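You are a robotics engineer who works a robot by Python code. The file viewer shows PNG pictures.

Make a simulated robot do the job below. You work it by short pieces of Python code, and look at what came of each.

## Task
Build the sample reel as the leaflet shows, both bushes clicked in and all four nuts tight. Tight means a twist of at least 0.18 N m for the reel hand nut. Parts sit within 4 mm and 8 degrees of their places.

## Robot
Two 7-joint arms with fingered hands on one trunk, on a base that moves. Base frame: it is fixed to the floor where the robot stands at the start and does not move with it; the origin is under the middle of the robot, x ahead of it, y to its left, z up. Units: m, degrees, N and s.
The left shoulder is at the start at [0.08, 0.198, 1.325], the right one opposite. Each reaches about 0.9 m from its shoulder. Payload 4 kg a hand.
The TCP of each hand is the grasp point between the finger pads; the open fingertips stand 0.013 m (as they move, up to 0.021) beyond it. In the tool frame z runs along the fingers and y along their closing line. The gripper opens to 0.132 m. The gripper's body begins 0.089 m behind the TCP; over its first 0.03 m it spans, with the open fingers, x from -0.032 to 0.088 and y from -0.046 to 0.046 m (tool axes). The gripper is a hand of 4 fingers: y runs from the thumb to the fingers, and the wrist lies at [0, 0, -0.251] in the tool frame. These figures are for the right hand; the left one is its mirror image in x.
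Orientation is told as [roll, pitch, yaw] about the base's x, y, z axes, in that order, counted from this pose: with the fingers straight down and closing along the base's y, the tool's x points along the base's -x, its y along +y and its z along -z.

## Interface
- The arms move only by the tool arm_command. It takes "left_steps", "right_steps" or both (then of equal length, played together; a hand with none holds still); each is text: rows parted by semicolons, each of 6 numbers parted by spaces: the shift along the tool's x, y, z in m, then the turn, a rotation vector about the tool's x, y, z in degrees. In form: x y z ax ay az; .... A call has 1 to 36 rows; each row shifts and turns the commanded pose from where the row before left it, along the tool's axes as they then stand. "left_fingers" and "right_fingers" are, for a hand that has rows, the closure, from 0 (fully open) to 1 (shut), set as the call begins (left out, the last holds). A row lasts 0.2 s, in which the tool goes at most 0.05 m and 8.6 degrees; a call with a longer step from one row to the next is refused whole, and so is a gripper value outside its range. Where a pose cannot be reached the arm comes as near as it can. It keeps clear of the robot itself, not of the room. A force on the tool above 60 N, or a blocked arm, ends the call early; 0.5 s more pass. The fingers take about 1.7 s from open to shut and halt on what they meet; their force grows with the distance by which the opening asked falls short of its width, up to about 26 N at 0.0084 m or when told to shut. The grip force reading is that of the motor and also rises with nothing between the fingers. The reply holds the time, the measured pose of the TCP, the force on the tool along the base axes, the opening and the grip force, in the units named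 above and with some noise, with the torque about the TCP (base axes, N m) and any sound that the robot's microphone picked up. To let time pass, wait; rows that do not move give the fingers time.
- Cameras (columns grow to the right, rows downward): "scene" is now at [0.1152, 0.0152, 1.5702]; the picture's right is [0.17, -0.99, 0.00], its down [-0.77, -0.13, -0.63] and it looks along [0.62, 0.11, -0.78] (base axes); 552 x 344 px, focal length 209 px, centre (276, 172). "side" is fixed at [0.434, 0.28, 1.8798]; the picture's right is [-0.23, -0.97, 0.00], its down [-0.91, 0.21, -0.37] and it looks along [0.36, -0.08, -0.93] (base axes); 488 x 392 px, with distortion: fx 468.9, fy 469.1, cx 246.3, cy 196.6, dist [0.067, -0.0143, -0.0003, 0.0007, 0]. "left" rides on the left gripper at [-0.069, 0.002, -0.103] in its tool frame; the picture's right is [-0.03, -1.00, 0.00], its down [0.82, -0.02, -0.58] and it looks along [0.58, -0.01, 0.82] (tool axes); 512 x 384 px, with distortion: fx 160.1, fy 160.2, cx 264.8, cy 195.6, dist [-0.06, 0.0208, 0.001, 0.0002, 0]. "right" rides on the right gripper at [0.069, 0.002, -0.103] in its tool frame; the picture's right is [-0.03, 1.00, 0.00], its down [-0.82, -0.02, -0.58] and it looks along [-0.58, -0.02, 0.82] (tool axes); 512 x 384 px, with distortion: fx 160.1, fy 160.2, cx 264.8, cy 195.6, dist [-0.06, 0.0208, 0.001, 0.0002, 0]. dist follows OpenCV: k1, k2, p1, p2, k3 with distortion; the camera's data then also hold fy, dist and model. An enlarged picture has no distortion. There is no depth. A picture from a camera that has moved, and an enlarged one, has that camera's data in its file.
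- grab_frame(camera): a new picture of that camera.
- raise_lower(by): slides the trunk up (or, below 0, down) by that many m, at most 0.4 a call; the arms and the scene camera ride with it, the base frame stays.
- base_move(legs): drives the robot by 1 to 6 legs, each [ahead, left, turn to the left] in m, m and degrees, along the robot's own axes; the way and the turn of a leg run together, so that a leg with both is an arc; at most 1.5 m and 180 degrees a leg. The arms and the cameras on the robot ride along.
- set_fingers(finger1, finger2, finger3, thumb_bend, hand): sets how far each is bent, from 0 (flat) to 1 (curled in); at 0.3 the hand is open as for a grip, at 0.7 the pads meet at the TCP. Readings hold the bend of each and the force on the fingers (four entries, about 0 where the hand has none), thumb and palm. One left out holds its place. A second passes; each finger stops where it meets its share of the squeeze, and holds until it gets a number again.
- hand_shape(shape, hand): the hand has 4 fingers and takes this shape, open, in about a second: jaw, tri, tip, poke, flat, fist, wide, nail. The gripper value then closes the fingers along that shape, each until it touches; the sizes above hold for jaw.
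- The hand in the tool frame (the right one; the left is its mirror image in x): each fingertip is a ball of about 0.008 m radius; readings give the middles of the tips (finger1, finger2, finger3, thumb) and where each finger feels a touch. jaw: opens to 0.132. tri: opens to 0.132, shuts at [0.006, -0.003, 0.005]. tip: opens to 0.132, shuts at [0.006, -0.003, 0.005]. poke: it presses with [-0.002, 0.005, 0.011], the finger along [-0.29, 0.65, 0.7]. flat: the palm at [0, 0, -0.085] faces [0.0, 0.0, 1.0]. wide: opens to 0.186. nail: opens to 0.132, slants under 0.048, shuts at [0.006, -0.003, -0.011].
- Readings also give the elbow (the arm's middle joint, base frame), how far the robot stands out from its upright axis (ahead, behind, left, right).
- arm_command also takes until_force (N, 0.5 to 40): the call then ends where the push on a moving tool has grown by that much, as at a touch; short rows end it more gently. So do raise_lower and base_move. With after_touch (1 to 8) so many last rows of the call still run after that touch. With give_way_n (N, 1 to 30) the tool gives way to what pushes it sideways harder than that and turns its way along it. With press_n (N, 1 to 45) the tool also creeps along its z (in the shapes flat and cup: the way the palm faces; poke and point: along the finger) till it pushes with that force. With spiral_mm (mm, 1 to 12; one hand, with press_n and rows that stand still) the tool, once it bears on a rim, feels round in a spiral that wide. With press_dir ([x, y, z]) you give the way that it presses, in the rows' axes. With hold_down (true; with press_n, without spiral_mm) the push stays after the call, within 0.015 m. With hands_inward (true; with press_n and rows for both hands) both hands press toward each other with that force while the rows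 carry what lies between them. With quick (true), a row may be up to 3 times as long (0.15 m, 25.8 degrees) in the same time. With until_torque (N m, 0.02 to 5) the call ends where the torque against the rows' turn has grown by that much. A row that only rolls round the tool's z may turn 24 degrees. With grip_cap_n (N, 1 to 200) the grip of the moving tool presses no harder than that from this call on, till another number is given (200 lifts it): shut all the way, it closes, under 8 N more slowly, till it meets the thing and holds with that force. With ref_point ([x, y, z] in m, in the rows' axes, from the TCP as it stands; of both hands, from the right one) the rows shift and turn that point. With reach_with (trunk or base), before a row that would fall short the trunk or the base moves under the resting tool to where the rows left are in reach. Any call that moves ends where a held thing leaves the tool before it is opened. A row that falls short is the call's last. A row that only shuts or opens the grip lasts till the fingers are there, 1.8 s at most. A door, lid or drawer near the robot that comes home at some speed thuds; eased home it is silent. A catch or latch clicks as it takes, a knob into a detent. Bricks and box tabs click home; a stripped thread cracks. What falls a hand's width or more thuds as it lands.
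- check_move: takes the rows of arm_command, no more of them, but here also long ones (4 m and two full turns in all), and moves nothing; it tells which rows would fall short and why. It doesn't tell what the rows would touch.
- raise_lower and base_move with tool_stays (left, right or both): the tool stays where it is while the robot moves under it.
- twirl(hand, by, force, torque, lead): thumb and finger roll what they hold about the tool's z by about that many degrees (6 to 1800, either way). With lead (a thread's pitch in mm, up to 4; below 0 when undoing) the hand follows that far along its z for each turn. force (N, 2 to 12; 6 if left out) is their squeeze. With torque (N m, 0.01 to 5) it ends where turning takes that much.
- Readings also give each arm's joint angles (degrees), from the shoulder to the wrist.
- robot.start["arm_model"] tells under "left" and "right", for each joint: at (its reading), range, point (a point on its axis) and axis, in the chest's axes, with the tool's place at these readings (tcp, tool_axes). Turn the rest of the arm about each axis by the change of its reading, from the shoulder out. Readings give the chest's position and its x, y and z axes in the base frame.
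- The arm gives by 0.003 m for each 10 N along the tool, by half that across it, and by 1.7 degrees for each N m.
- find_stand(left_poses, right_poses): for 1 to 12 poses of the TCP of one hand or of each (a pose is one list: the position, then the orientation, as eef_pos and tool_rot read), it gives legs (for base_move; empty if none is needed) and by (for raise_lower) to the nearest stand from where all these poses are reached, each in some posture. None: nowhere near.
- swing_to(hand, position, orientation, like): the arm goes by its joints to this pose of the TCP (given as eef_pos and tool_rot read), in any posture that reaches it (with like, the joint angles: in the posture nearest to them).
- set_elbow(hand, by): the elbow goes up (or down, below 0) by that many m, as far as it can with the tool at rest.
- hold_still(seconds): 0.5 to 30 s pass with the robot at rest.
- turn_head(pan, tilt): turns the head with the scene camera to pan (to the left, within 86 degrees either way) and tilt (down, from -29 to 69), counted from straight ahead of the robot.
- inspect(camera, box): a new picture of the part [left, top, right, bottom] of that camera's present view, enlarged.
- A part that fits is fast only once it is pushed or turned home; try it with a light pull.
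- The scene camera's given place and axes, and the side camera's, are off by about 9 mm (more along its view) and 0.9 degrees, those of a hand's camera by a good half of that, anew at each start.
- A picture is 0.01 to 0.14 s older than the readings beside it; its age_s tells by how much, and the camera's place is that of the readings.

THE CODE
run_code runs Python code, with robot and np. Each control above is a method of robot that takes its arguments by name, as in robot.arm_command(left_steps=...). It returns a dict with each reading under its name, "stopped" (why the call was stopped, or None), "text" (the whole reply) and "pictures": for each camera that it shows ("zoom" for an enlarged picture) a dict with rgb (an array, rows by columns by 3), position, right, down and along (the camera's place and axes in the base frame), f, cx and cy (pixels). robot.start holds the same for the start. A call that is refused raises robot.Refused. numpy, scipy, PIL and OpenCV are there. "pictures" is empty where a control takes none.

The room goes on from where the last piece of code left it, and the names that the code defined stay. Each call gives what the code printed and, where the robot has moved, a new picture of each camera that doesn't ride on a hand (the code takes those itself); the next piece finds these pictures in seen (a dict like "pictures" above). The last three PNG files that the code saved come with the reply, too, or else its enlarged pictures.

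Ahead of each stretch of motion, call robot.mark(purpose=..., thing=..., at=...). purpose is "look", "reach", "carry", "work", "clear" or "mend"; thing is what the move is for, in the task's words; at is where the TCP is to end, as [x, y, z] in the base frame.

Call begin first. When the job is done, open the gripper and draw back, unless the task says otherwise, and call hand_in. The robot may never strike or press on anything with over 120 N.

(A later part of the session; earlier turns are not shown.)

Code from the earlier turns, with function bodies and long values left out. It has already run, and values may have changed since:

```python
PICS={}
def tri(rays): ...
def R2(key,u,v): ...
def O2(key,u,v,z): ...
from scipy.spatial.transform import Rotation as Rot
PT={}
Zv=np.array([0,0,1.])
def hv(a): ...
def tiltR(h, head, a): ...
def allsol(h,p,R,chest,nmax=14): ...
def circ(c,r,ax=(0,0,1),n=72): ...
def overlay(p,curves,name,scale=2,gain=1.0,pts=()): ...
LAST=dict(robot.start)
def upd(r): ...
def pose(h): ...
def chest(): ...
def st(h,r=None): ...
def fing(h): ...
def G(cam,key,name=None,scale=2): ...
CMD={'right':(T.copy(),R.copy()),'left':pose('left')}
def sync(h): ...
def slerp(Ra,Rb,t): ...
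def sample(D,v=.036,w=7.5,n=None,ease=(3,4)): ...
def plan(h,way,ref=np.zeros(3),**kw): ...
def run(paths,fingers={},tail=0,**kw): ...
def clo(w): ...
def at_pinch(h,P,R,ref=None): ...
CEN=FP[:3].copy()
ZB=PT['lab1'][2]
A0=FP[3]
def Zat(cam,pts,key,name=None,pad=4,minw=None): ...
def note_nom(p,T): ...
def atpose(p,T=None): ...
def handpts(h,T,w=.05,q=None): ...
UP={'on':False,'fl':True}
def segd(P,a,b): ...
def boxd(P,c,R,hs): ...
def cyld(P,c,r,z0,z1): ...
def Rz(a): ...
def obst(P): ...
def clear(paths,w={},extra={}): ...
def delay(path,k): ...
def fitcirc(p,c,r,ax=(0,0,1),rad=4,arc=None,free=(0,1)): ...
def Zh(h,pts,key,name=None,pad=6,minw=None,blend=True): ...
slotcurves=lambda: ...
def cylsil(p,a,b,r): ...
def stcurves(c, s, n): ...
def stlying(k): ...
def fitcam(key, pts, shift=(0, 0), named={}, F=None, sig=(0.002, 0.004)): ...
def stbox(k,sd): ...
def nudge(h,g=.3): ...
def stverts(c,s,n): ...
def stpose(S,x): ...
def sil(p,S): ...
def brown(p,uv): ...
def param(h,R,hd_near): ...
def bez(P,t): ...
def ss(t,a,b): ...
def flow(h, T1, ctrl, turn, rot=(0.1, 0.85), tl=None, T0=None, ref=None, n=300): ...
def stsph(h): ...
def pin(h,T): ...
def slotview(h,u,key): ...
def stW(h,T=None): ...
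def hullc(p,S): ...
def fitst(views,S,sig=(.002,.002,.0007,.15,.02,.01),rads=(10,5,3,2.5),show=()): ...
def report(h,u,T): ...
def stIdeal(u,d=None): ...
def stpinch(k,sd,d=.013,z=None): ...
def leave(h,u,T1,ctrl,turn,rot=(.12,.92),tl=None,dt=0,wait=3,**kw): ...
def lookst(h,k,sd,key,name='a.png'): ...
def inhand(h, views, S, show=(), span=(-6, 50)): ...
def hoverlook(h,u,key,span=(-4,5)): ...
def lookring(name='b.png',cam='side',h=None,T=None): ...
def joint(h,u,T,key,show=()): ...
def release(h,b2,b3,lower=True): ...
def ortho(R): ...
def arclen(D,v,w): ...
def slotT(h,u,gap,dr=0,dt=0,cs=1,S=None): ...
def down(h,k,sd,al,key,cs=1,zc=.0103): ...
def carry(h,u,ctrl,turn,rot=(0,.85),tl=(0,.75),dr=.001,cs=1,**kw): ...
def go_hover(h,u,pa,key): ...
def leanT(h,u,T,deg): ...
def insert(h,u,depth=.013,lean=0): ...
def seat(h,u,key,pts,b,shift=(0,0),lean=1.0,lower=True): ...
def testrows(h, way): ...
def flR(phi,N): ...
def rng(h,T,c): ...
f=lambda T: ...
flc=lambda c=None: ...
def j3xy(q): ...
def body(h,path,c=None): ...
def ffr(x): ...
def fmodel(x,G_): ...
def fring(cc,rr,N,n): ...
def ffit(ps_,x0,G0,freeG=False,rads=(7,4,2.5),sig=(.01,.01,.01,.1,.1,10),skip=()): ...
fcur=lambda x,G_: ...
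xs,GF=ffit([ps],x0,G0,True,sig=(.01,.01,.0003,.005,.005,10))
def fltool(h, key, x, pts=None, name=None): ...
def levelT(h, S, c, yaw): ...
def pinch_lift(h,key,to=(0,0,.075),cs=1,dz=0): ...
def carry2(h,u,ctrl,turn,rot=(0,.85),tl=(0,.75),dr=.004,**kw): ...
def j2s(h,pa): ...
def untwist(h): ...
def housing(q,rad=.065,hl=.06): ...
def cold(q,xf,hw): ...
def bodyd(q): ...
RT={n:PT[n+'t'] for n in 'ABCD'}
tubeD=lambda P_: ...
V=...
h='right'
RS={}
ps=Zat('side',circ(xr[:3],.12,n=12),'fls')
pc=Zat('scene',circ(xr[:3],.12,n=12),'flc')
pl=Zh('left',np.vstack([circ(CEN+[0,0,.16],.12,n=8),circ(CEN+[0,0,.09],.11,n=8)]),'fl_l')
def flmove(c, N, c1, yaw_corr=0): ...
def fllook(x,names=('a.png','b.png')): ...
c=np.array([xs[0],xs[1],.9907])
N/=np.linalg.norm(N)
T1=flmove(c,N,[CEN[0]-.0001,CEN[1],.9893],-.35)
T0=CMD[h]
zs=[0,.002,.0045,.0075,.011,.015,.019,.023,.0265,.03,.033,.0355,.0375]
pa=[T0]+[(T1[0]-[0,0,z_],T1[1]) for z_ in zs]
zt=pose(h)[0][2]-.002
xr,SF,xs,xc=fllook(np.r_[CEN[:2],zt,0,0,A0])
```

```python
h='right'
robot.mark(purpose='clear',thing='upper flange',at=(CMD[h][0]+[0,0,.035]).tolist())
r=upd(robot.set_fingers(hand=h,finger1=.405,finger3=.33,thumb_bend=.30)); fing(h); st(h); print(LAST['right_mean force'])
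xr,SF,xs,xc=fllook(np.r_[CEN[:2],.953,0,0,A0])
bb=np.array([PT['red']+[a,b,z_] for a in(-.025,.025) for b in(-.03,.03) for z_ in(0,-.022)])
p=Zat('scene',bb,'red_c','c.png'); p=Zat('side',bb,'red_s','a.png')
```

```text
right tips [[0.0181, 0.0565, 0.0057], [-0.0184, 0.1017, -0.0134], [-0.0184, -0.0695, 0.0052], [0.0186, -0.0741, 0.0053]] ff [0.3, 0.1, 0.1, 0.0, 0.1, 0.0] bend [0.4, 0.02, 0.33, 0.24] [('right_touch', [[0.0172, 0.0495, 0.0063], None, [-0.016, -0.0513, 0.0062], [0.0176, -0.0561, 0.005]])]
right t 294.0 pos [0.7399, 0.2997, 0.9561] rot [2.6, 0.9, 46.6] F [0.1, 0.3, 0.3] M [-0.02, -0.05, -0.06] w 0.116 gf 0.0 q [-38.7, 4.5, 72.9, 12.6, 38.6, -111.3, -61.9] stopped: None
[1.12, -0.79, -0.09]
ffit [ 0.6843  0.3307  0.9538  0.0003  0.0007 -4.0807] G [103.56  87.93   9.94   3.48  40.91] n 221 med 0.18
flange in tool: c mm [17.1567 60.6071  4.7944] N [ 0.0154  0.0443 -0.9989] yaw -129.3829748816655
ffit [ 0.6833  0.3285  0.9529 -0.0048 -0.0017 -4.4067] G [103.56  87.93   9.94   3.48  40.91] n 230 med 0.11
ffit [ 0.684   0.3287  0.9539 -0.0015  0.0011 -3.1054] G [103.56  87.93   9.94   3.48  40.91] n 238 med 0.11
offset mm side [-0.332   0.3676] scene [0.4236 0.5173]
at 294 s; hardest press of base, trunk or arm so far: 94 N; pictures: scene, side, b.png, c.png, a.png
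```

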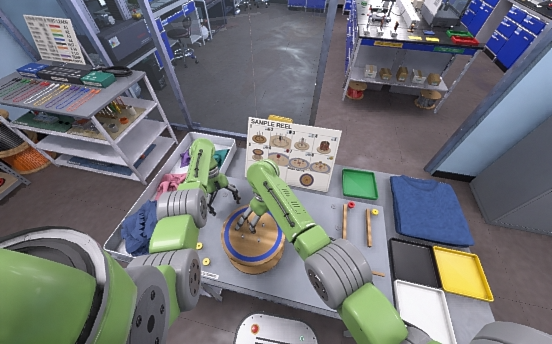

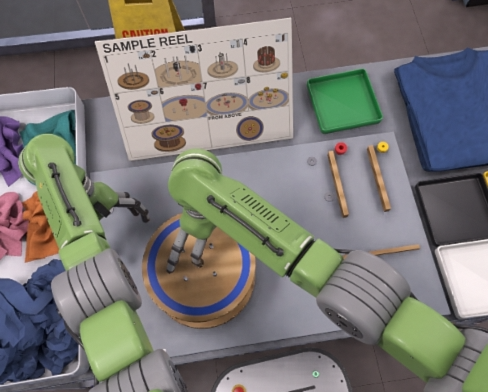

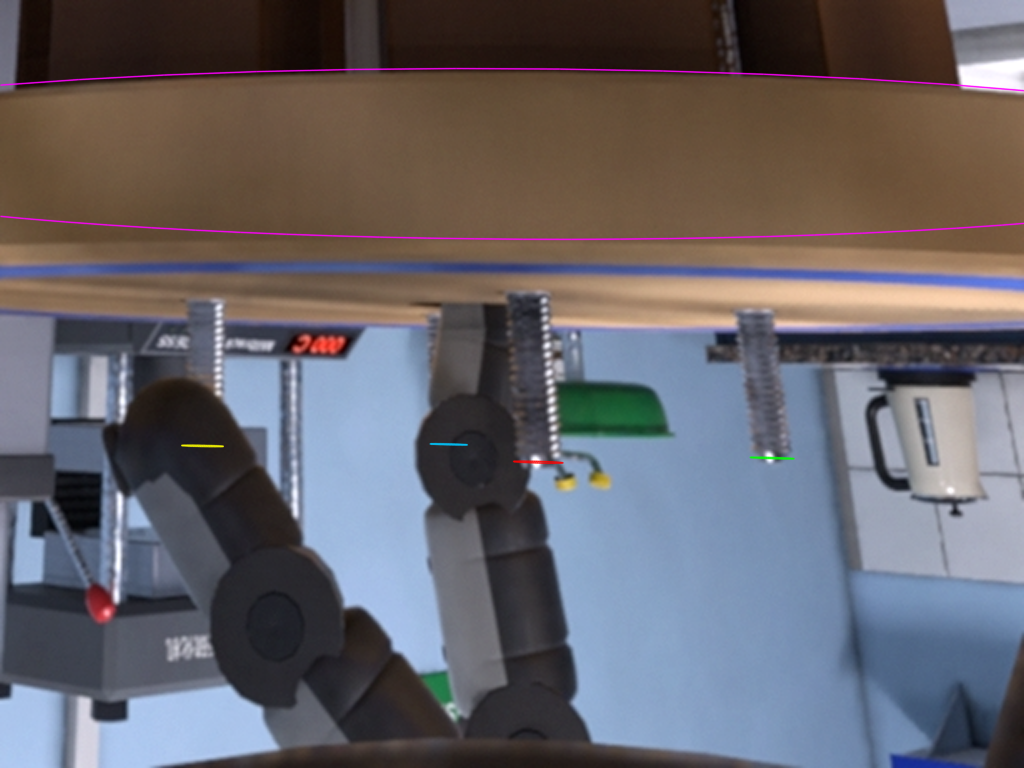

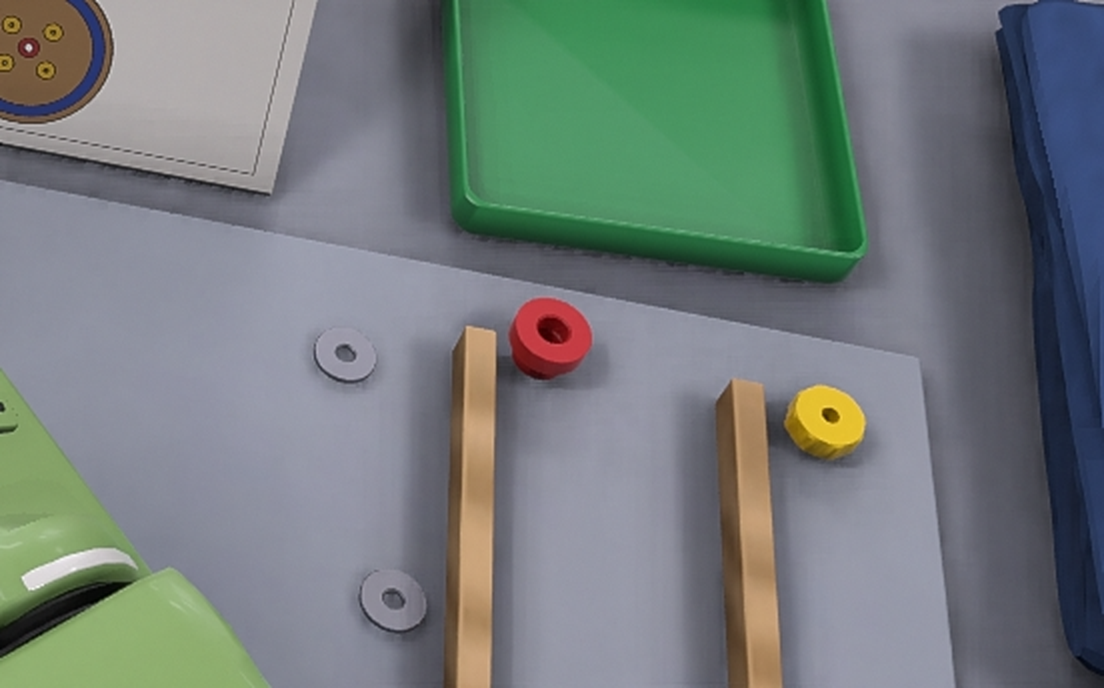

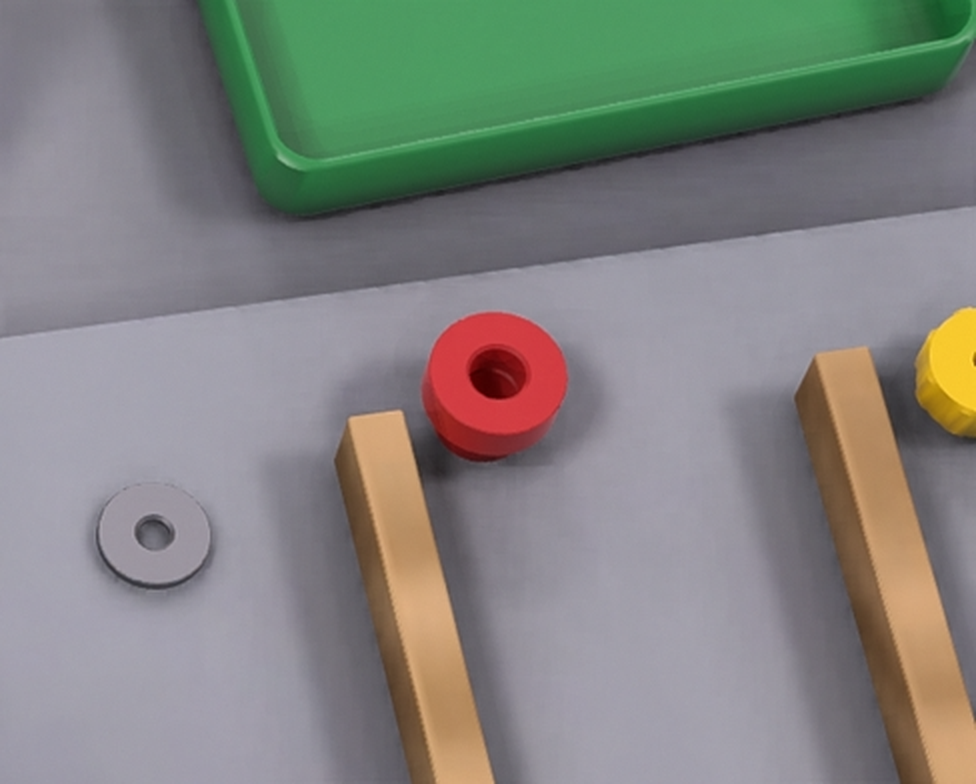

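```python
UP['on']=True; ZT=.9535; nudge(h,.6)
T0=CMD[h]; ey=T0[1][:,1]; head=[T0]+[(T0[0]+ey*a+Zv*b,T0[1]) for a,b in((.0018,.0015),(.003,.007),(.003,.018))]
T1=(np.array([.905,-.06,.925]),tiltR(h,-94,0)); print(rng(h,T1,chest()))
D=flow(h,T1,[head[-1][0]+[0,0,.04],np.array([.80,.2,1.02]),np.array([.89,-.03,.98])],39,rot=(.15,.9),ref=np.zeros(3),T0=head[-1])
pa=head+sample(D,v=.042,w=8,ease=(1.5,4))[1:]; clear({h:pa},{h:.13,'left':.09}); body(h,pa[::2]); t=testrows(h,pa); print(t)
if t.startswith('every'):
    robot.mark(purpose='reach',thing='red bush',at=pa[-1][0].tolist())
    r=run({h:pa}); nudge(h)
    r=upd(robot.hand_shape(shape='tip',hand=h)); fing(h); st(h); p=G(h,'rr','a.png')
    ps=Zat('side',circ(CEN+[0,0,.105],.12,n=12),'fls'); xs,_=ffit([ps],xs,GF,skip=(3,4,5,6)); overlay(ps,fcur(xs,GF)[:3],'b.png')
```

```text
j1=5 j2[24,50] m33 d0.589
right wrist range [  30. -125. -151.] [ 46. -99. -58.] end [   5.   24.   50.    8.   30.  -99. -151.]
clear mm {('r', 'rods'): (3, 0, 15), ('r', 'top'): (-10, 0, 14), ('r', 'staves'): (12, 1, 14)} rows 16
right upper arm margin mm: likely [ 90.  90.  87.  86.  86. 102. 136. 159. 166.] worst [ 90.  87.  87.  82.  86. 102. 136. 155. 166.]
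every row is in reach
right t 298.3 pos [0.904, -0.0575, 0.924] rot [-0.1, 0.1, 85.7] F [-0.4, -0.2, -0.4] M [0.0, -0.01, -0.01] w 0.116 gf 0.0 q [4.9, 23.1, 40.9, 25.6, 34.8, -108.6, -146.1] stopped: None
   err mm [-1.   2.5 -1. ] deg [-0.107  -0.0925 -0.2999] rows 16
TEXT: ["right joints allow a turn about the tool's z of: [320.0, -30.0]", 'hardest press of base, trunk or arm so far: 94 N', 'stops so far: 3']
right tips [[0.018, 0.0733, 0.006], [-0.0181, 0.0749, 0.0042], [-0.0178, -0.0738, 0.0048], [0.0186, -0.0741, 0.0053]] ff [0.0, 0.0, 0.0, 0.0, 0.1, 0.0] bend [0.3, 0.29, 0.3, 0.29] [('right_touch', [[0.0172, 0.0495, 0.0063], None, [-0.016, -0.0513, 0.0062], [0.0176, -0.0561, 0.005]])]
right t 299.2 pos [0.904, -0.0575, 0.9242] rot [-0.1, 0.1, 85.7] F [0.1, -0.5, 1.0] M [-0.01, -0.01, -0.01] w 0.1317 gf 0.0 q [4.9, 23.2, 40.9, 25.6, 34.8, -108.6, -146.1] stopped: None
ffit [ 0.6832  0.3286  0.9532 -0.0055  0.0015 -4.4067] G [103.56  87.93   9.94   3.48  40.91] n 226 med 0.06
at 299 s; hardest press of base, trunk or arm so far: 94 N; pictures: scene, side, a.png, b.png
```

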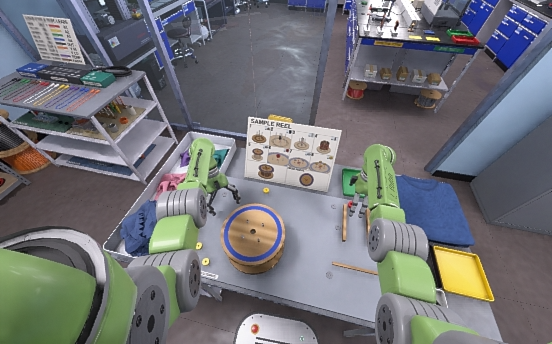

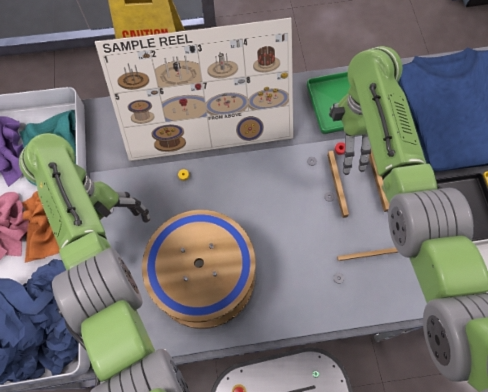

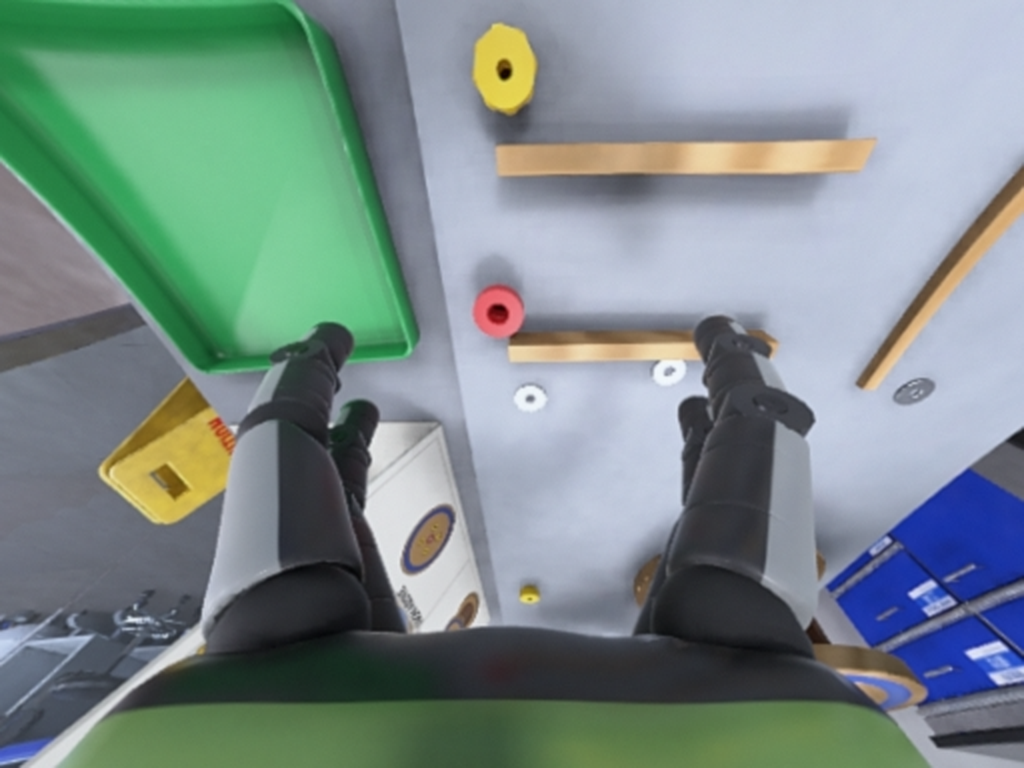

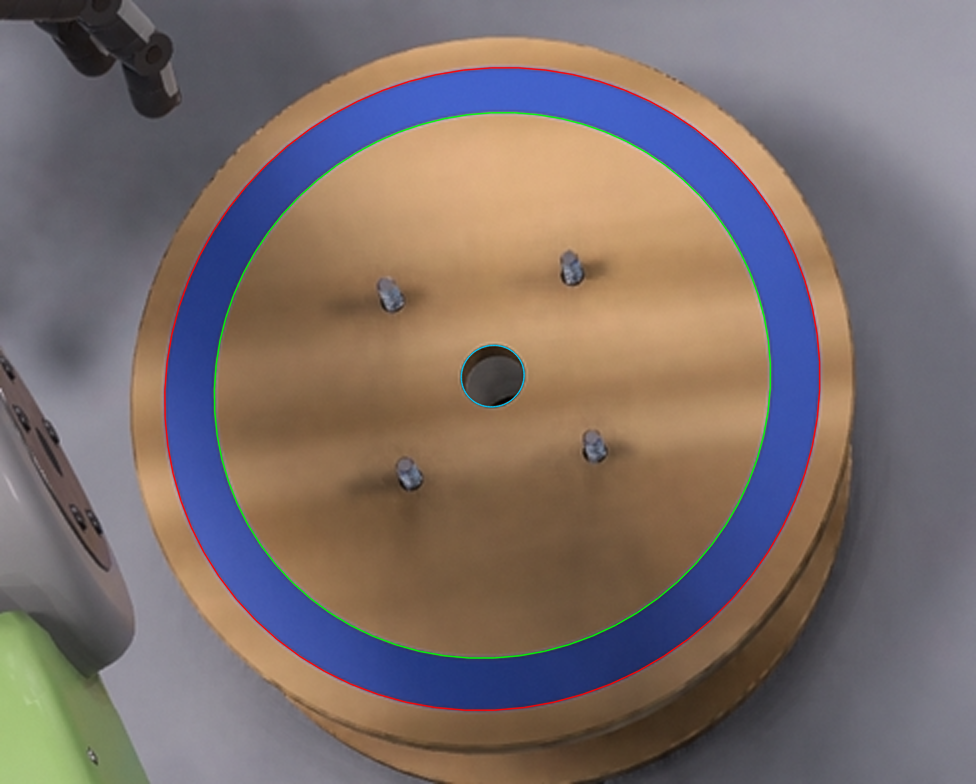

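```python
P={'left now':('left',CMD['left']),'red':('right',V('right',[.92,-.0614,.85],-94)),'w2':('right',V('right',[.908,.014,.835],-130)),'w3':('right',V('right',[.807,0,.835],-130)),'w4':('right',V('right',[.613,.034,.835],-130)),
 'n2':('right',V('right',[.903,-.165,.845],-130)),'topR':('right',V('right',CEN+[0,0,.16],-130)),'topR2':('right',V('right',CEN+[-.03,-.03,.16],-130)),'n1':('left',V('left',[.937,.331,.845],-90)),'w1':('left',V('left',[.89,.52,.835],-60)),'topL':('left',V('left',CEN+[.027,-.03,.16],-90))} if False else None
Vv=lambda h,p,hd:(np.array(p),tiltR(h,hd,0))
P={'left now':('left',CMD['left']),'red':('right',Vv('right',[.92,-.0614,.85],-94)),'w2':('right',Vv('right',[.908,.014,.835],-130)),'w3':('right',Vv('right',[.807,0,.835],-130)),'w4':('right',Vv('right',[.613,.034,.835],-130)),
 'n2':('right',Vv('right',[.903,-.165,.845],-130)),'topR':('right',Vv('right',CEN+[0,0,.16],-130)),'topR2':('right',Vv('right',CEN+[-.03,-.03,.16],-130)),'n1':('left',Vv('left',[.937,.331,.845],-90)),'w1':('left',Vv('left',[.89,.52,.835],-60)),'topL':('left',Vv('left',CEN+[.027,-.03,.16],-90))}
for dz in (-.04,-.06,-.08):
    c_=chest()+[0,0,dz,0]; print(dz)
    for k_,(hh,T_) in P.items():
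        so=[s for s in allsol(hh,*T_,c_,nmax=30) if s[5]<0]; print('   ',k_,rng(hh,T_,c_),'col',round(min([bodyd(s) for s in so] or [9])*1e3))
```

```text
-0.04
    left now j1=18 j2[24,26] m11 d0.589 col 149
    red j1=5 j2[32,45] m26 d0.614 col 185
    w2 j1=-3 j2[27,38] m65 d0.609 col 176
    w3 j1=-1 j2[-10,23] m63 d0.521 col 71
    w4 j1=-10 j2[-63,-15] m63 d0.376 col 27
    n2 j1=16 j2[34,54] m50 d0.619 col 180
    topR j1=-47 j2[-6,3] m36 d0.475 col 75
    topR2 j1=-47 j2[-20,-12] m26 d0.434 col 75
    n1 j1=-5 j2[40,57] m78 d0.632 col 206
    w1 j1=15 j2[27,48] m75 d0.607 col 164
    topL j1=-14 j2[-38,-34] m13 d0.368 col 35
-0.06
    left now j1=18 j2[21,23] m7 d0.581 col 145
    red j1=5 j2[30,50] m29 d0.606 col 181
    w2 j1=-3 j2[26,48] m65 d0.600 col 173
    w3 j1=-1 j2[-10,21] m63 d0.511 col 71
    w4 j1=-10 j2[-63,-4] m57 d0.361 col 27
    n2 j1=16 j2[32,44] m52 d0.610 col 173
    topR j1=-47 j2[-4,2] m31 d0.471 col 75
    topR2 j1=-47 j2[-16,-14] m20 d0.429 col 75
    n1 j1=-5 j2[38,54] m73 d0.623 col 200
    w1 j1=15 j2[24,39] m71 d0.598 col 156
    topL j1=-14 j2[-36,-36] m4 d0.363 col 35
-0.08
    left now -- col 141
    red j1=5 j2[29,45] m32 d0.598 col 178
    w2 j1=-3 j2[23,42] m65 d0.591 col 164
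    w3 j1=-1 j2[-12,16] m64 d0.501 col 67
    w4 j1=-10 j2[-62,-10] m50 d0.347 col 27
    n2 j1=16 j2[30,40] m52 d0.602 col 170
    topR j1=-47 j2[-3,0] m26 d0.467 col 75
    topR2 j1=-47 j2[-15,-15] m13 d0.425 col 75
    n1 j1=-5 j2[36,46] m69 d0.615 col 196
    w1 j1=15 j2[23,44] m67 d0.590 col 152
    topL -- col 9000
at 299 s; hardest press of base, trunk or arm so far: 94 N; pictures: none, as the robot has not moved
```

```python
robot.mark(purpose='reach',thing='red bush',at=(CMD[h][0]-[0,0,.04]).tolist())
r=upd(robot.raise_lower(by=-.04,tool_stays='left')); print(r['stopped'],chest()); st('left'); st('right'); sync('left'); CMD[h]=(pose(h)[0],CMD[h][1])
Rb=tiltR(h,-94,0); T1=at_pinch(h,np.r_[PT['red'][:2],.876],Rb,np.array([.008,0,.005]))
pa=plan(h,[T1],v=.006,ease=(1.5,2)); r=run({h:pa},{h:clo(.048)},tail=1); nudge(h); fing(h)
p=G(h,'rr','a.png'); p=Zh(h,circ(PT['red'],.04,n=8),'red_r'); c_,k_=fitcirc(p,PT['red'],.01475); print(c_,k_); overlay(p,[circ(c_,.01475)],'b.png')
```

```text
None [ 0.2903  0.1881  1.3757 -0.1   ]
left t 300.6 pos [0.7987, 0.4805, 0.902] rot [-0.2, 25.0, 40.0] F [0.2, -0.3, -0.4] M [-0.03, 0.03, 0.0] w 0.0875 gf 0.0 q [18.0, 23.7, 47.1, 12.8, 60.3, -135.3, 163.6] stopped: None
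right t 300.6 pos [0.9033, -0.0569, 0.884] rot [-0.1, 0.1, 85.7] F [-0.3, -0.2, -0.3] M [0.0, 0.0, -0.02] w 0.1317 gf 0.0 q [4.9, 24.2, 35.6, 30.7, 35.4, -109.9, -145.4] stopped: None
right t 302.2 pos [0.921, -0.0545, 0.8801] rot [-0.1, 0.1, 85.7] F [1.0, -0.6, 0.0] M [0.0, -0.01, -0.04] w 0.0552 gf 10.0 q [4.3, 31.2, 29.4, 27.1, 33.4, -105.8, -146.8] stopped: None
   err mm [ 0.2649 -1.0376 -0.9   ] deg [-0.107  -0.0925 -0.2999] rows 6
TEXT: ["right joints allow a turn about the tool's z of: [320.0, -20.0]", 'hardest press of base, trunk or arm so far: 94 N', 'stops so far: 3']
right tips [[0.0178, 0.0338, 0.005], [-0.0181, 0.0339, 0.0067], [-0.0176, -0.033, 0.0046], [0.0179, -0.0386, 0.0064]] ff [0.0, 0.0, 0.1, 0.0, 0.1, 0.0] bend [0.54, 0.54, 0.55, 0.52] [('right_touch', [[0.0172, 0.0495, 0.0063], None, [-0.016, -0.0513, 0.0062], [0.0176, -0.0561, 0.005]])]
[ 0.9194 -0.061   0.8538] 28
at 302 s; hardest press of base, trunk or arm so far: 94 N; pictures: scene, side, a.png, b.png
```

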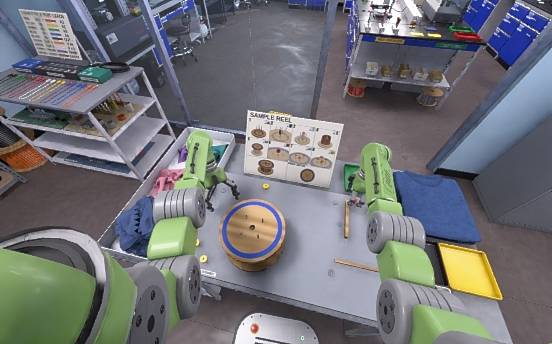

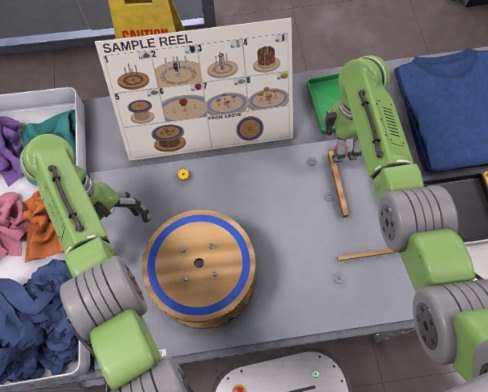

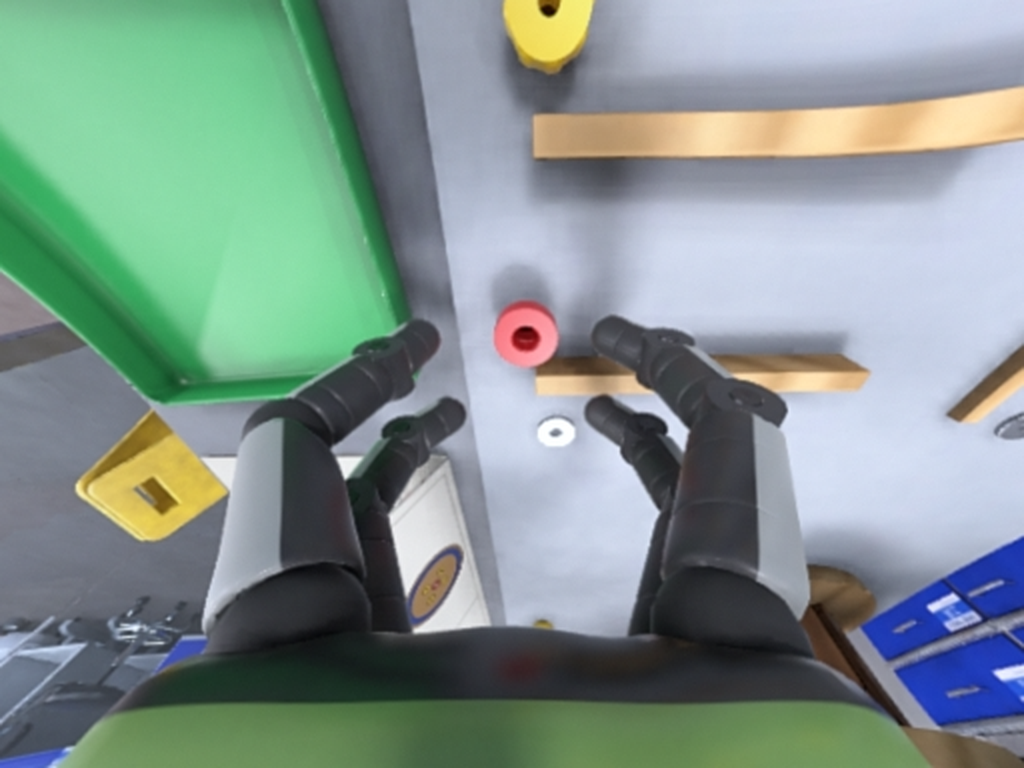

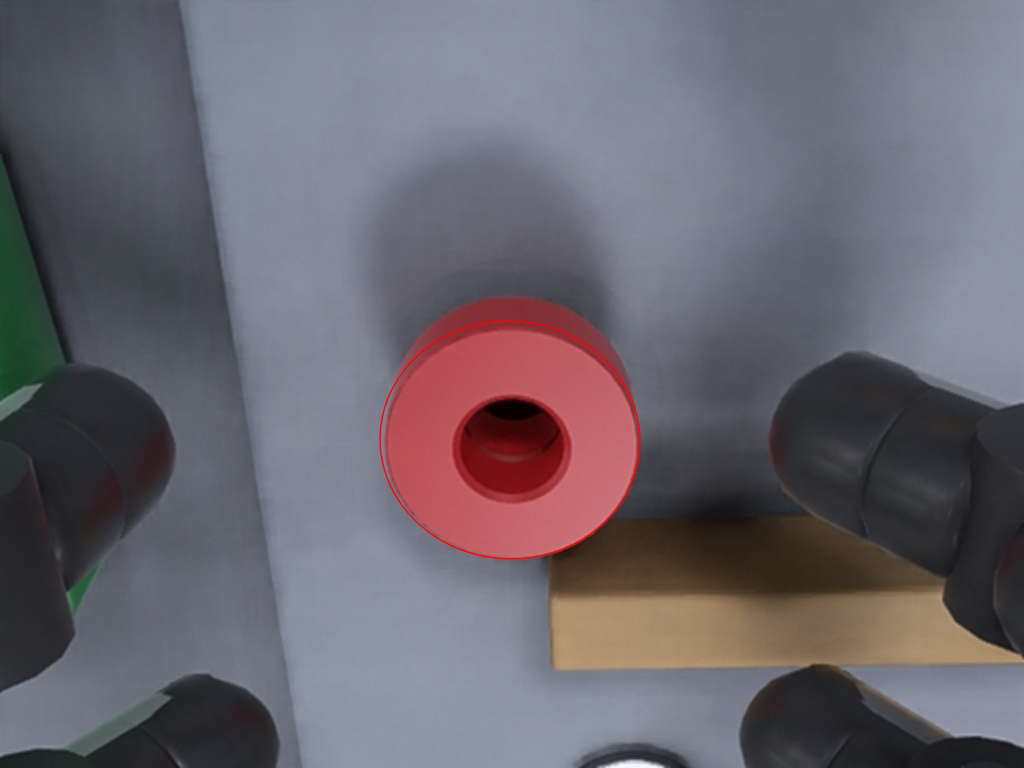

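```python
G('right','r0','r0.png',2); G('side','s0','s0.png',2); G('left','l0','l0.png',2)
st('right'); fing('right'); st('left')
```

```text
right t 302.2 pos [0.921, -0.0545, 0.8801] rot [-0.1, 0.1, 85.7] F [1.0, -0.6, 0.0] M [0.0, -0.01, -0.04] w 0.0552 gf 10.0 q [4.3, 31.2, 29.4, 27.1, 33.4, -105.8, -146.8] stopped: None
right tips [[0.0178, 0.0338, 0.005], [-0.0181, 0.0339, 0.0067], [-0.0176, -0.033, 0.0046], [0.0179, -0.0386, 0.0064]] ff [0.0, 0.0, 0.1, 0.0, 0.1, 0.0] bend [0.54, 0.54, 0.55, 0.52] [('right_touch', [[0.0172, 0.0495, 0.0063], None, [-0.016, -0.0513, 0.0062], [0.0176, -0.0561, 0.005]])]
left t 302.2 pos [0.7989, 0.4807, 0.9017] rot [-0.2, 24.9, 39.9] F [0.1, 0.0, 0.0] M [0.01, -0.03, -0.01] w 0.0875 gf 0.0 q [18.0, 23.8, 47.0, 12.8, 60.3, -135.2, 163.6] stopped: None
at 302 s; hardest press of base, trunk or arm so far: 94 N; pictures: r0.png, s0.png, l0.png
```

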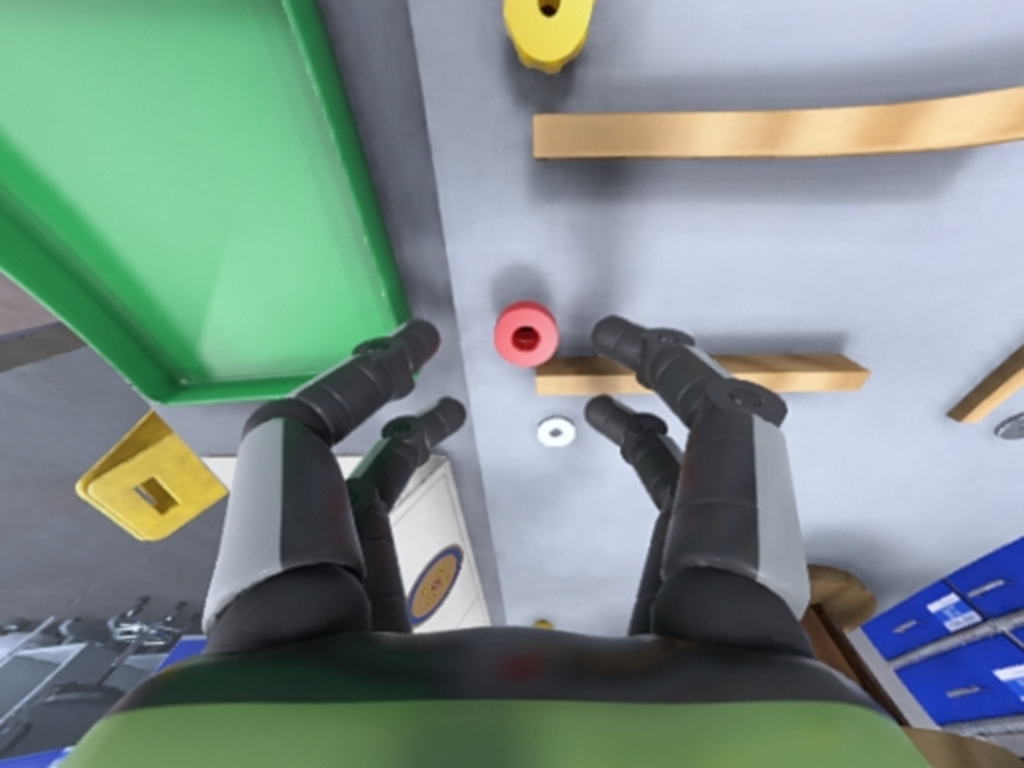

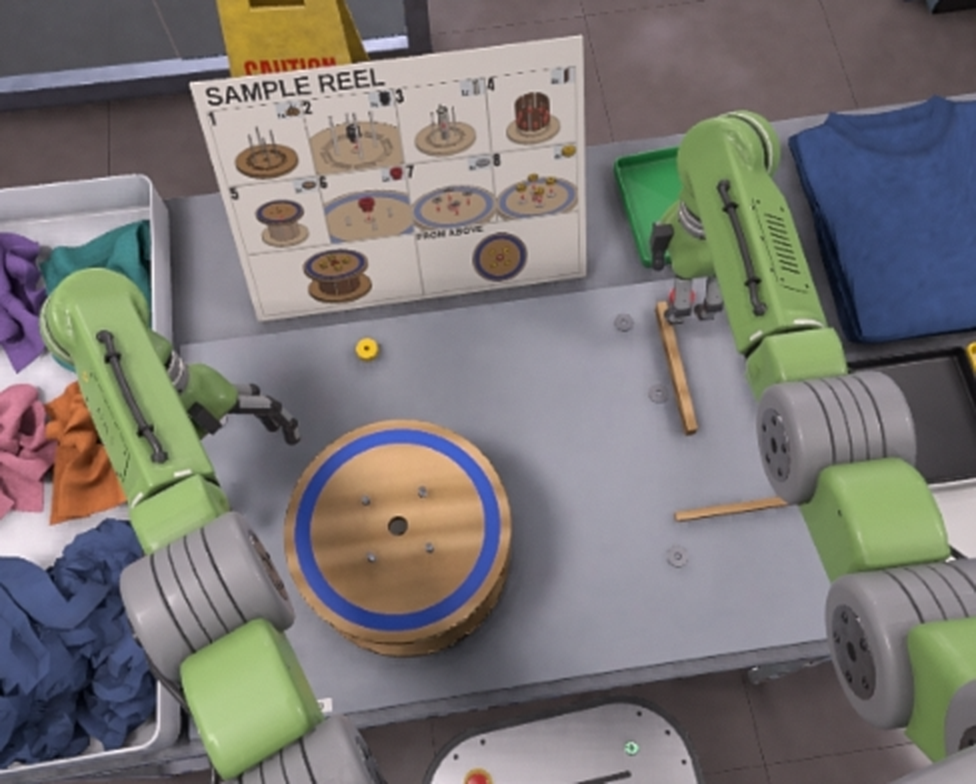

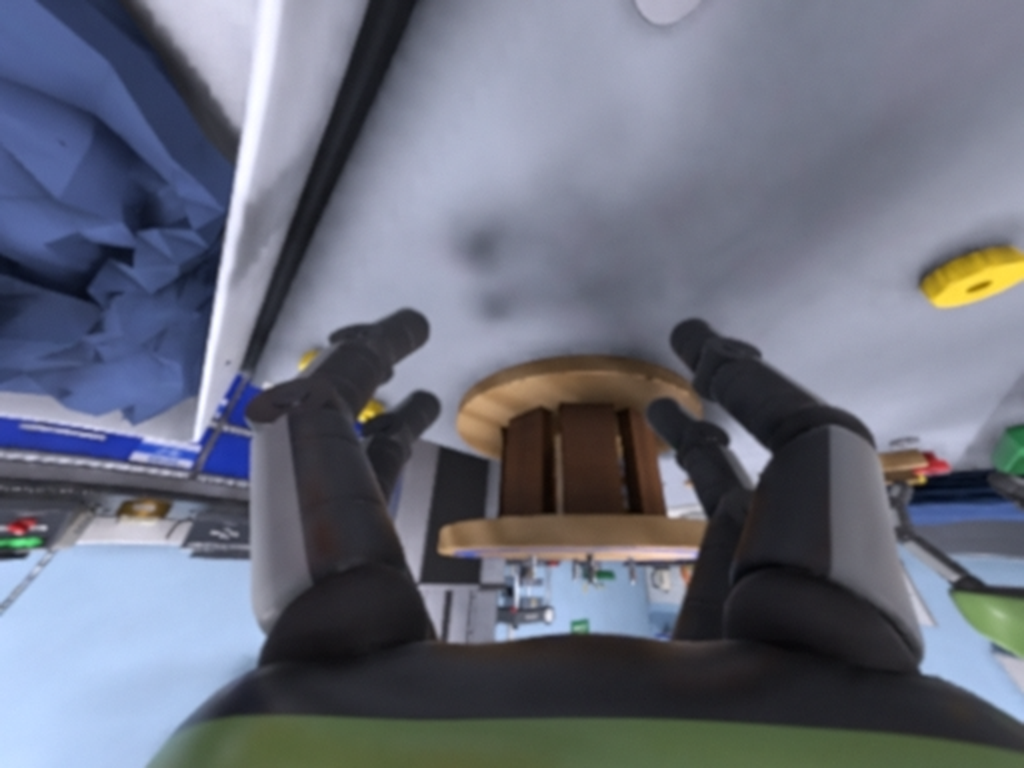

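```python
RB=np.array([0.9194,-0.061,0.8538])
p=Zh('right',np.array([RB+[.04,.04,0],RB+[-.04,-.03,0],RB+[.04,-.03,0],RB+[-.04,.04,0]]),'rb','rb.png')
print(p['rgb'].shape,p['T'])
p2=Zat('side',np.array([RB+[.04,.04,0],RB+[-.04,-.04,0],RB+[.04,-.04,0],RB+[-.04,.04,0]]),'sb','sb.png')
print(robot.start['text'][:3000])
```

```text
(384, 512, 3) (array([ 0.9212, -0.054 ,  0.8808]), array([[-0.073 , -0.9973,  0.0014],
       [-0.9973,  0.073 , -0.0006],
       [ 0.0005, -0.0015, -1.    ]]))
clock: 0.0
left_eef_pos: [0.4325, 0.3064, 0.9871]
left_tool_rot: [0.0, -0.1, 0.0]
left_contact_force: [0.4, -1.2, 0.6]
left_moment: [0.0, -0.01, -0.01]
left_grip_width: 0.1319
left_gripper_force: 0.1
left_shape: jaw
left_bend: [0.3, 0.3, 0.3, 0.3]
left_finger forces: [0.1, 0.1, 0.1, 0.0, 0.0, 0.0]
left_fingertips: [[-0.018, 0.0739, 0.0052], [0.0172, 0.0741, 0.0052], [0.0175, -0.0732, 0.0055], [-0.0178, -0.0739, 0.0049]]
left_joint angles: [17.1, -32.1, 95.2, 52.8, 66.9, -155.9, 139.8]
left_elbow: [0.1543, 0.221, 1.137]
right_eef_pos: [0.3899, -0.008, 0.986]
right_tool_rot: [0.0, 0.1, 0.1]
right_contact_force: [-0.4, 0.3, 0.1]
right_moment: [-0.02, 0.01, 0.02]
right_grip_width: 0.1316
right_gripper_force: 0.0
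right_shape: jaw
right_bend: [0.3, 0.3, 0.3, 0.3]
right_finger forces: [0.1, 0.0, 0.0, 0.0, 0.1, 0.0]
right_fingertips: [[0.0193, 0.074, 0.0051], [-0.0184, 0.0737, 0.0047], [-0.018, -0.0742, 0.0055], [0.0181, -0.0739, 0.0055]]
right_joint angles: [-31.6, -31.8, 91.1, 58.8, 105.8, 163.9, 47.4]
right_elbow: [0.1417, -0.1566, 1.1265]
trunk travel left (down, up): [-0.734, 0.106]
robot x, y, heading: [0.0019, -0.0023, -0.1]
stands out: [0.527, 0.275, 0.39, 0.322]
chest position: [0.001, 0.0005, 1.3235]
chest axes: [[1.0, 0.0, -0.0015], [0.0, 1.0, -0.0006], [0.0015, 0.0006, 1.0]]
head pan, tilt: [9.8, 51.0]
at 302 s; hardest press of base, trunk or arm so far: 94 N; pictures: rb.png, sb.png
```

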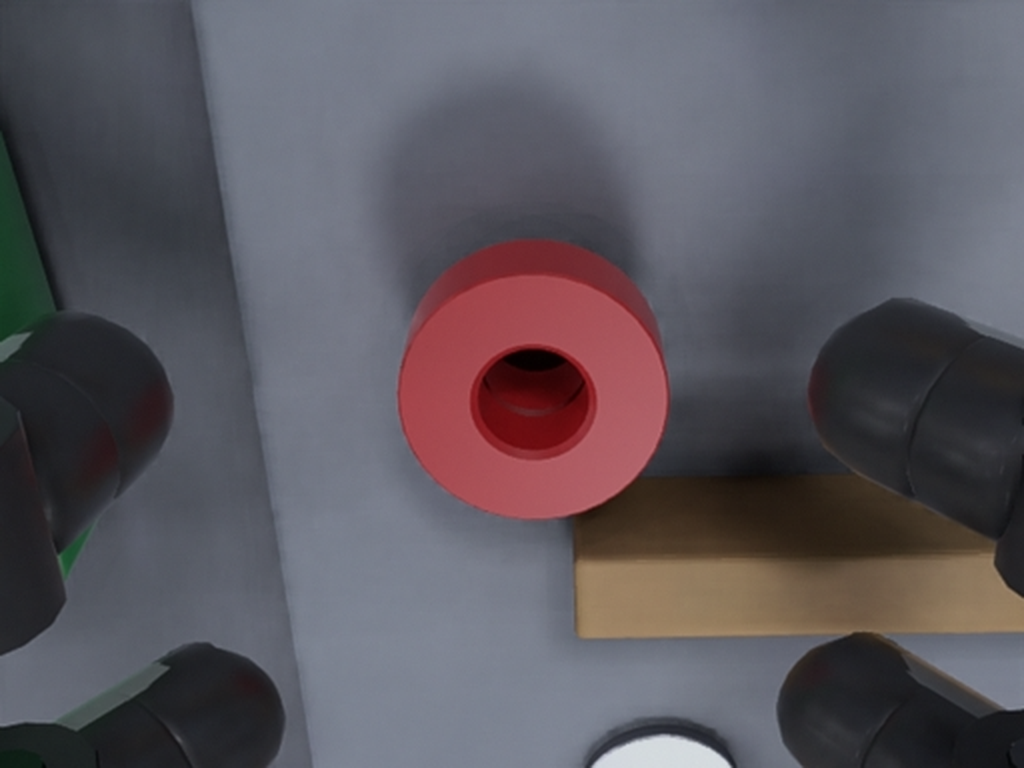

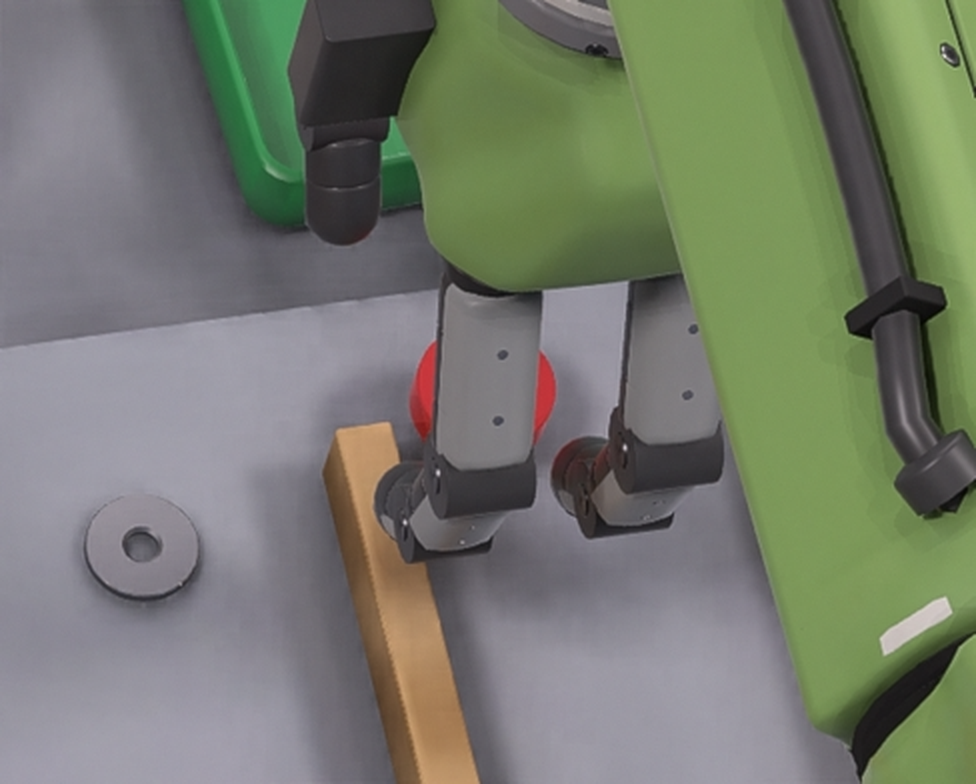

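```python
for nm,(a,b) in {'near':((577,560),(389,423)),'far':((579,638),(337,428))}.items():
    print(nm,tri([R2('rb',*a),R2('sb',*b)]),O2('rb',*a,.852))
print('edge',O2('rb',990,555,.852),O2('rb',700,477,ZB),O2('rb',950,477,ZB))
c,n_=fitcirc(PICS['rb'],RB,.01465); print('bush',c,n_)
for d in (.008,.009,.010,.011):
    print(d,fitcirc(PICS['rb'],c-[0,0,d],.01465,arc=lambda v:v[:,1]<-.008,free=(2,)))
```

```text
near (array([ 0.9161, -0.0395,  0.8524]), [np.float64(6.42961718449871e-05), np.float64(6.429617184489093e-05)]) [ 0.9162 -0.0392  0.852 ]
far (array([ 0.9169, -0.0285,  0.8528]), [np.float64(0.0001464959993065195), np.float64(0.00014649599930669117)]) [ 0.9168 -0.028   0.852 ]
edge [ 0.8683 -0.0356  0.852 ] [ 0.9001 -0.0377  0.832 ] [ 0.868  -0.0348  0.832 ]
bush [ 0.9192 -0.0608  0.8538] 34
0.008 (array([ 0.9192, -0.0608,  0.8457]), 22)
0.009 (array([ 0.9192, -0.0608,  0.8457]), 22)
0.01 (array([ 0.9192, -0.0608,  0.8457]), 22)
0.011 (array([ 0.9192, -0.0608,  0.8457]), 22)
at 302 s; hardest press of base, trunk or arm so far: 94 N; pictures: none, as the robot has not moved
```

```python
RB=np.array([0.9192,-0.0608,0.8538]); h='right'
K0=np.array([.9162,-.0392]); ub=hv(175.7)[:2]; vb=hv(85.7)[:2]
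def bard(P):
    a=(P[:2]-K0)@ub; b=(P[:2]-K0)@vb
    return np.hypot(max(-a,0,a-.17),max(-b,0,b-.011))
for H in range(-200,-70,10):
    R=tiltR(h,H,0); o=[]
    for y in (.0137,.018,.022):
        o.append(min(bard(RB+R@[sx*.018,sy*y,0]) for sx in(1,-1) for sy in (1,-1))-.008)
    print(H,np.round(np.array(o)*1e3,1),rng(h,(RB+[0,0,.002],R),chest()),'| reel',rng(h,(np.array([.6833,.3285,.97]),R),chest()))
for H in range(-260,-200,10): print(H,'| reel',rng(h,(np.array([.6833,.3285,.97]),tiltR(h,H,0)),chest()))
for H in range(-70,0,10): print(H,'| reel',rng(h,(np.array([.6833,.3285,.97]),tiltR(h,H,0)),chest()))
```

```text
-200 [-4.7 -8.  -8. ] j1=5 j2[33,51] m75 d0.615 | reel j1=-47 j2[-6,12] m50 d0.488
-190 [-2.1 -6.4 -8. ] j1=5 j2[33,51] m75 d0.615 | reel j1=-47 j2[-6,12] m50 d0.488
-180 [ 1.  -3.3 -7.3] j1=5 j2[33,51] m75 d0.615 | reel j1=-47 j2[-6,12] m50 d0.488
-170 [ 4.5  0.3 -3.6] j1=5 j2[33,51] m75 d0.615 | reel j1=-47 j2[-6,12] m50 d0.488
-160 [7.4 4.3 0.7] j1=5 j2[33,51] m75 d0.615 | reel j1=-47 j2[-6,12] m50 d0.488
-150 [ 3.8  1.3 -0.9] j1=5 j2[33,51] m73 d0.615 | reel j1=-47 j2[-6,12] m50 d0.488
-140 [-0.1 -3.1 -5.9] j1=5 j2[33,51] m66 d0.615 | reel j1=-47 j2[-6,12] m50 d0.488
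-130 [-4.  -7.5 -8. ] j1=5 j2[33,51] m59 d0.615 | reel j1=-47 j2[-6,12] m50 d0.488
-120 [-7.9 -8.  -8. ] j1=5 j2[33,51] m52 d0.615 | reel j1=-47 j2[-6,12] m50 d0.488
-110 [-7.7 -8.  -8. ] j1=5 j2[33,51] m42 d0.615 | reel j1=-47 j2[-6,12] m50 d0.488
-100 [-6.  -6.4 -6.8] j1=5 j2[33,51] m32 d0.615 | reel j1=-47 j2[-6,12] m50 d0.488
-90 [-3.6 -3.3 -3. ] j1=5 j2[33,51] m22 d0.615 | reel j1=-47 j2[-6,12] m50 d0.488
-80 [-0.7  0.3  1.3] j1=5 j2[33,51] m12 d0.615 | reel j1=-47 j2[-6,12] m50 d0.488
-260 | reel j1=-47 j2[-6,12] m50 d0.488
-250 | reel j1=-47 j2[-6,12] m50 d0.488
-240 | reel j1=-47 j2[-6,12] m50 d0.488
-230 | reel j1=-47 j2[-6,12] m50 d0.488
-220 | reel j1=-47 j2[-6,12] m50 d0.488
-210 | reel j1=-47 j2[-6,12] m50 d0.488
-70 | reel j1=-47 j2[-6,12] m50 d0.488
-60 | reel j1=-47 j2[-6,12] m48 d0.488
-50 | reel j1=-47 j2[-6,12] m41 d0.488
-40 | reel j1=-47 j2[-6,12] m35 d0.488
-30 | reel j1=-47 j2[-6,12] m28 d0.488
-20 | reel j1=-47 j2[-6,12] m22 d0.488
-10 | reel j1=-47 j2[-4,12] m16 d0.488
at 302 s; hardest press of base, trunk or arm so far: 94 N; pictures: none, as the robot has not moved
```

```python
h='right'
T1=Vv(h,[RB[0],RB[1],0.874],-160)
path=sample(flow(h,T1,[],-66,rot=(0,1),ref=np.zeros(3)),v=.03,w=8.2,ease=(2,2))
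print(len(path),testrows(h,path)); body(h,path[::3])
robot.mark(purpose='reach',thing='red bush',at=[RB[0],RB[1],0.861])
r=run({h:path},{h:clo(.022)}); fing(h)
p=Zh('right',np.array([RB+[.04,.04,0],RB+[-.04,-.04,0],RB+[.04,-.04,0],RB+[-.04,.04,0]]),'rb','rb.png')
c,n_=fitcirc(p,RB,.01465); print('bush',c,n_,'T',p['T'][0],'tool',p['T'][1].T@(c-p['T'][0]))
```

```text
12 every row is in reach
right upper arm margin mm: likely [182. 186. 186. 185.] worst [182. 182. 182. 182.]
right t 304.8 pos [0.9204, -0.0622, 0.8726] rot [0.2, 0.1, 19.9] F [-0.1, 0.1, 0.6] M [0.0, -0.01, 0.03] w 0.0222 gf 0.0 q [5.2, 31.1, 34.3, 18.5, 31.4, -100.9, -84.2] stopped: None
   err mm [ 1.2 -1.4 -1.4] deg [ 0.1539  0.1622 -0.1002] rows 11
TEXT: ["right joints allow a turn about the tool's z of: [260.0, -90.0]", 'hardest press of base, trunk or arm so far: 94 N', 'stops so far: 3']
right tips [[0.0178, 0.0176, 0.0052], [-0.0183, 0.0191, 0.0047], [-0.0176, -0.019, 0.0047], [0.0179, -0.0193, 0.0046]] ff [0.1, 0.0, 0.0, 0.0, 0.0, 0.1] bend [0.64, 0.64, 0.64, 0.64] [('right_touch', [[0.0172, 0.0495, 0.0063], None, [-0.016, -0.0513, 0.0062], [0.0176, -0.0561, 0.005]])]
bush [ 0.9198 -0.061   0.8538] 31 T [ 0.9196 -0.0615  0.8734] tool [-0.0004  0.0003  0.0196]
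at 305 s; hardest press of base, trunk or arm so far: 94 N; pictures: scene, side, rb.png
```

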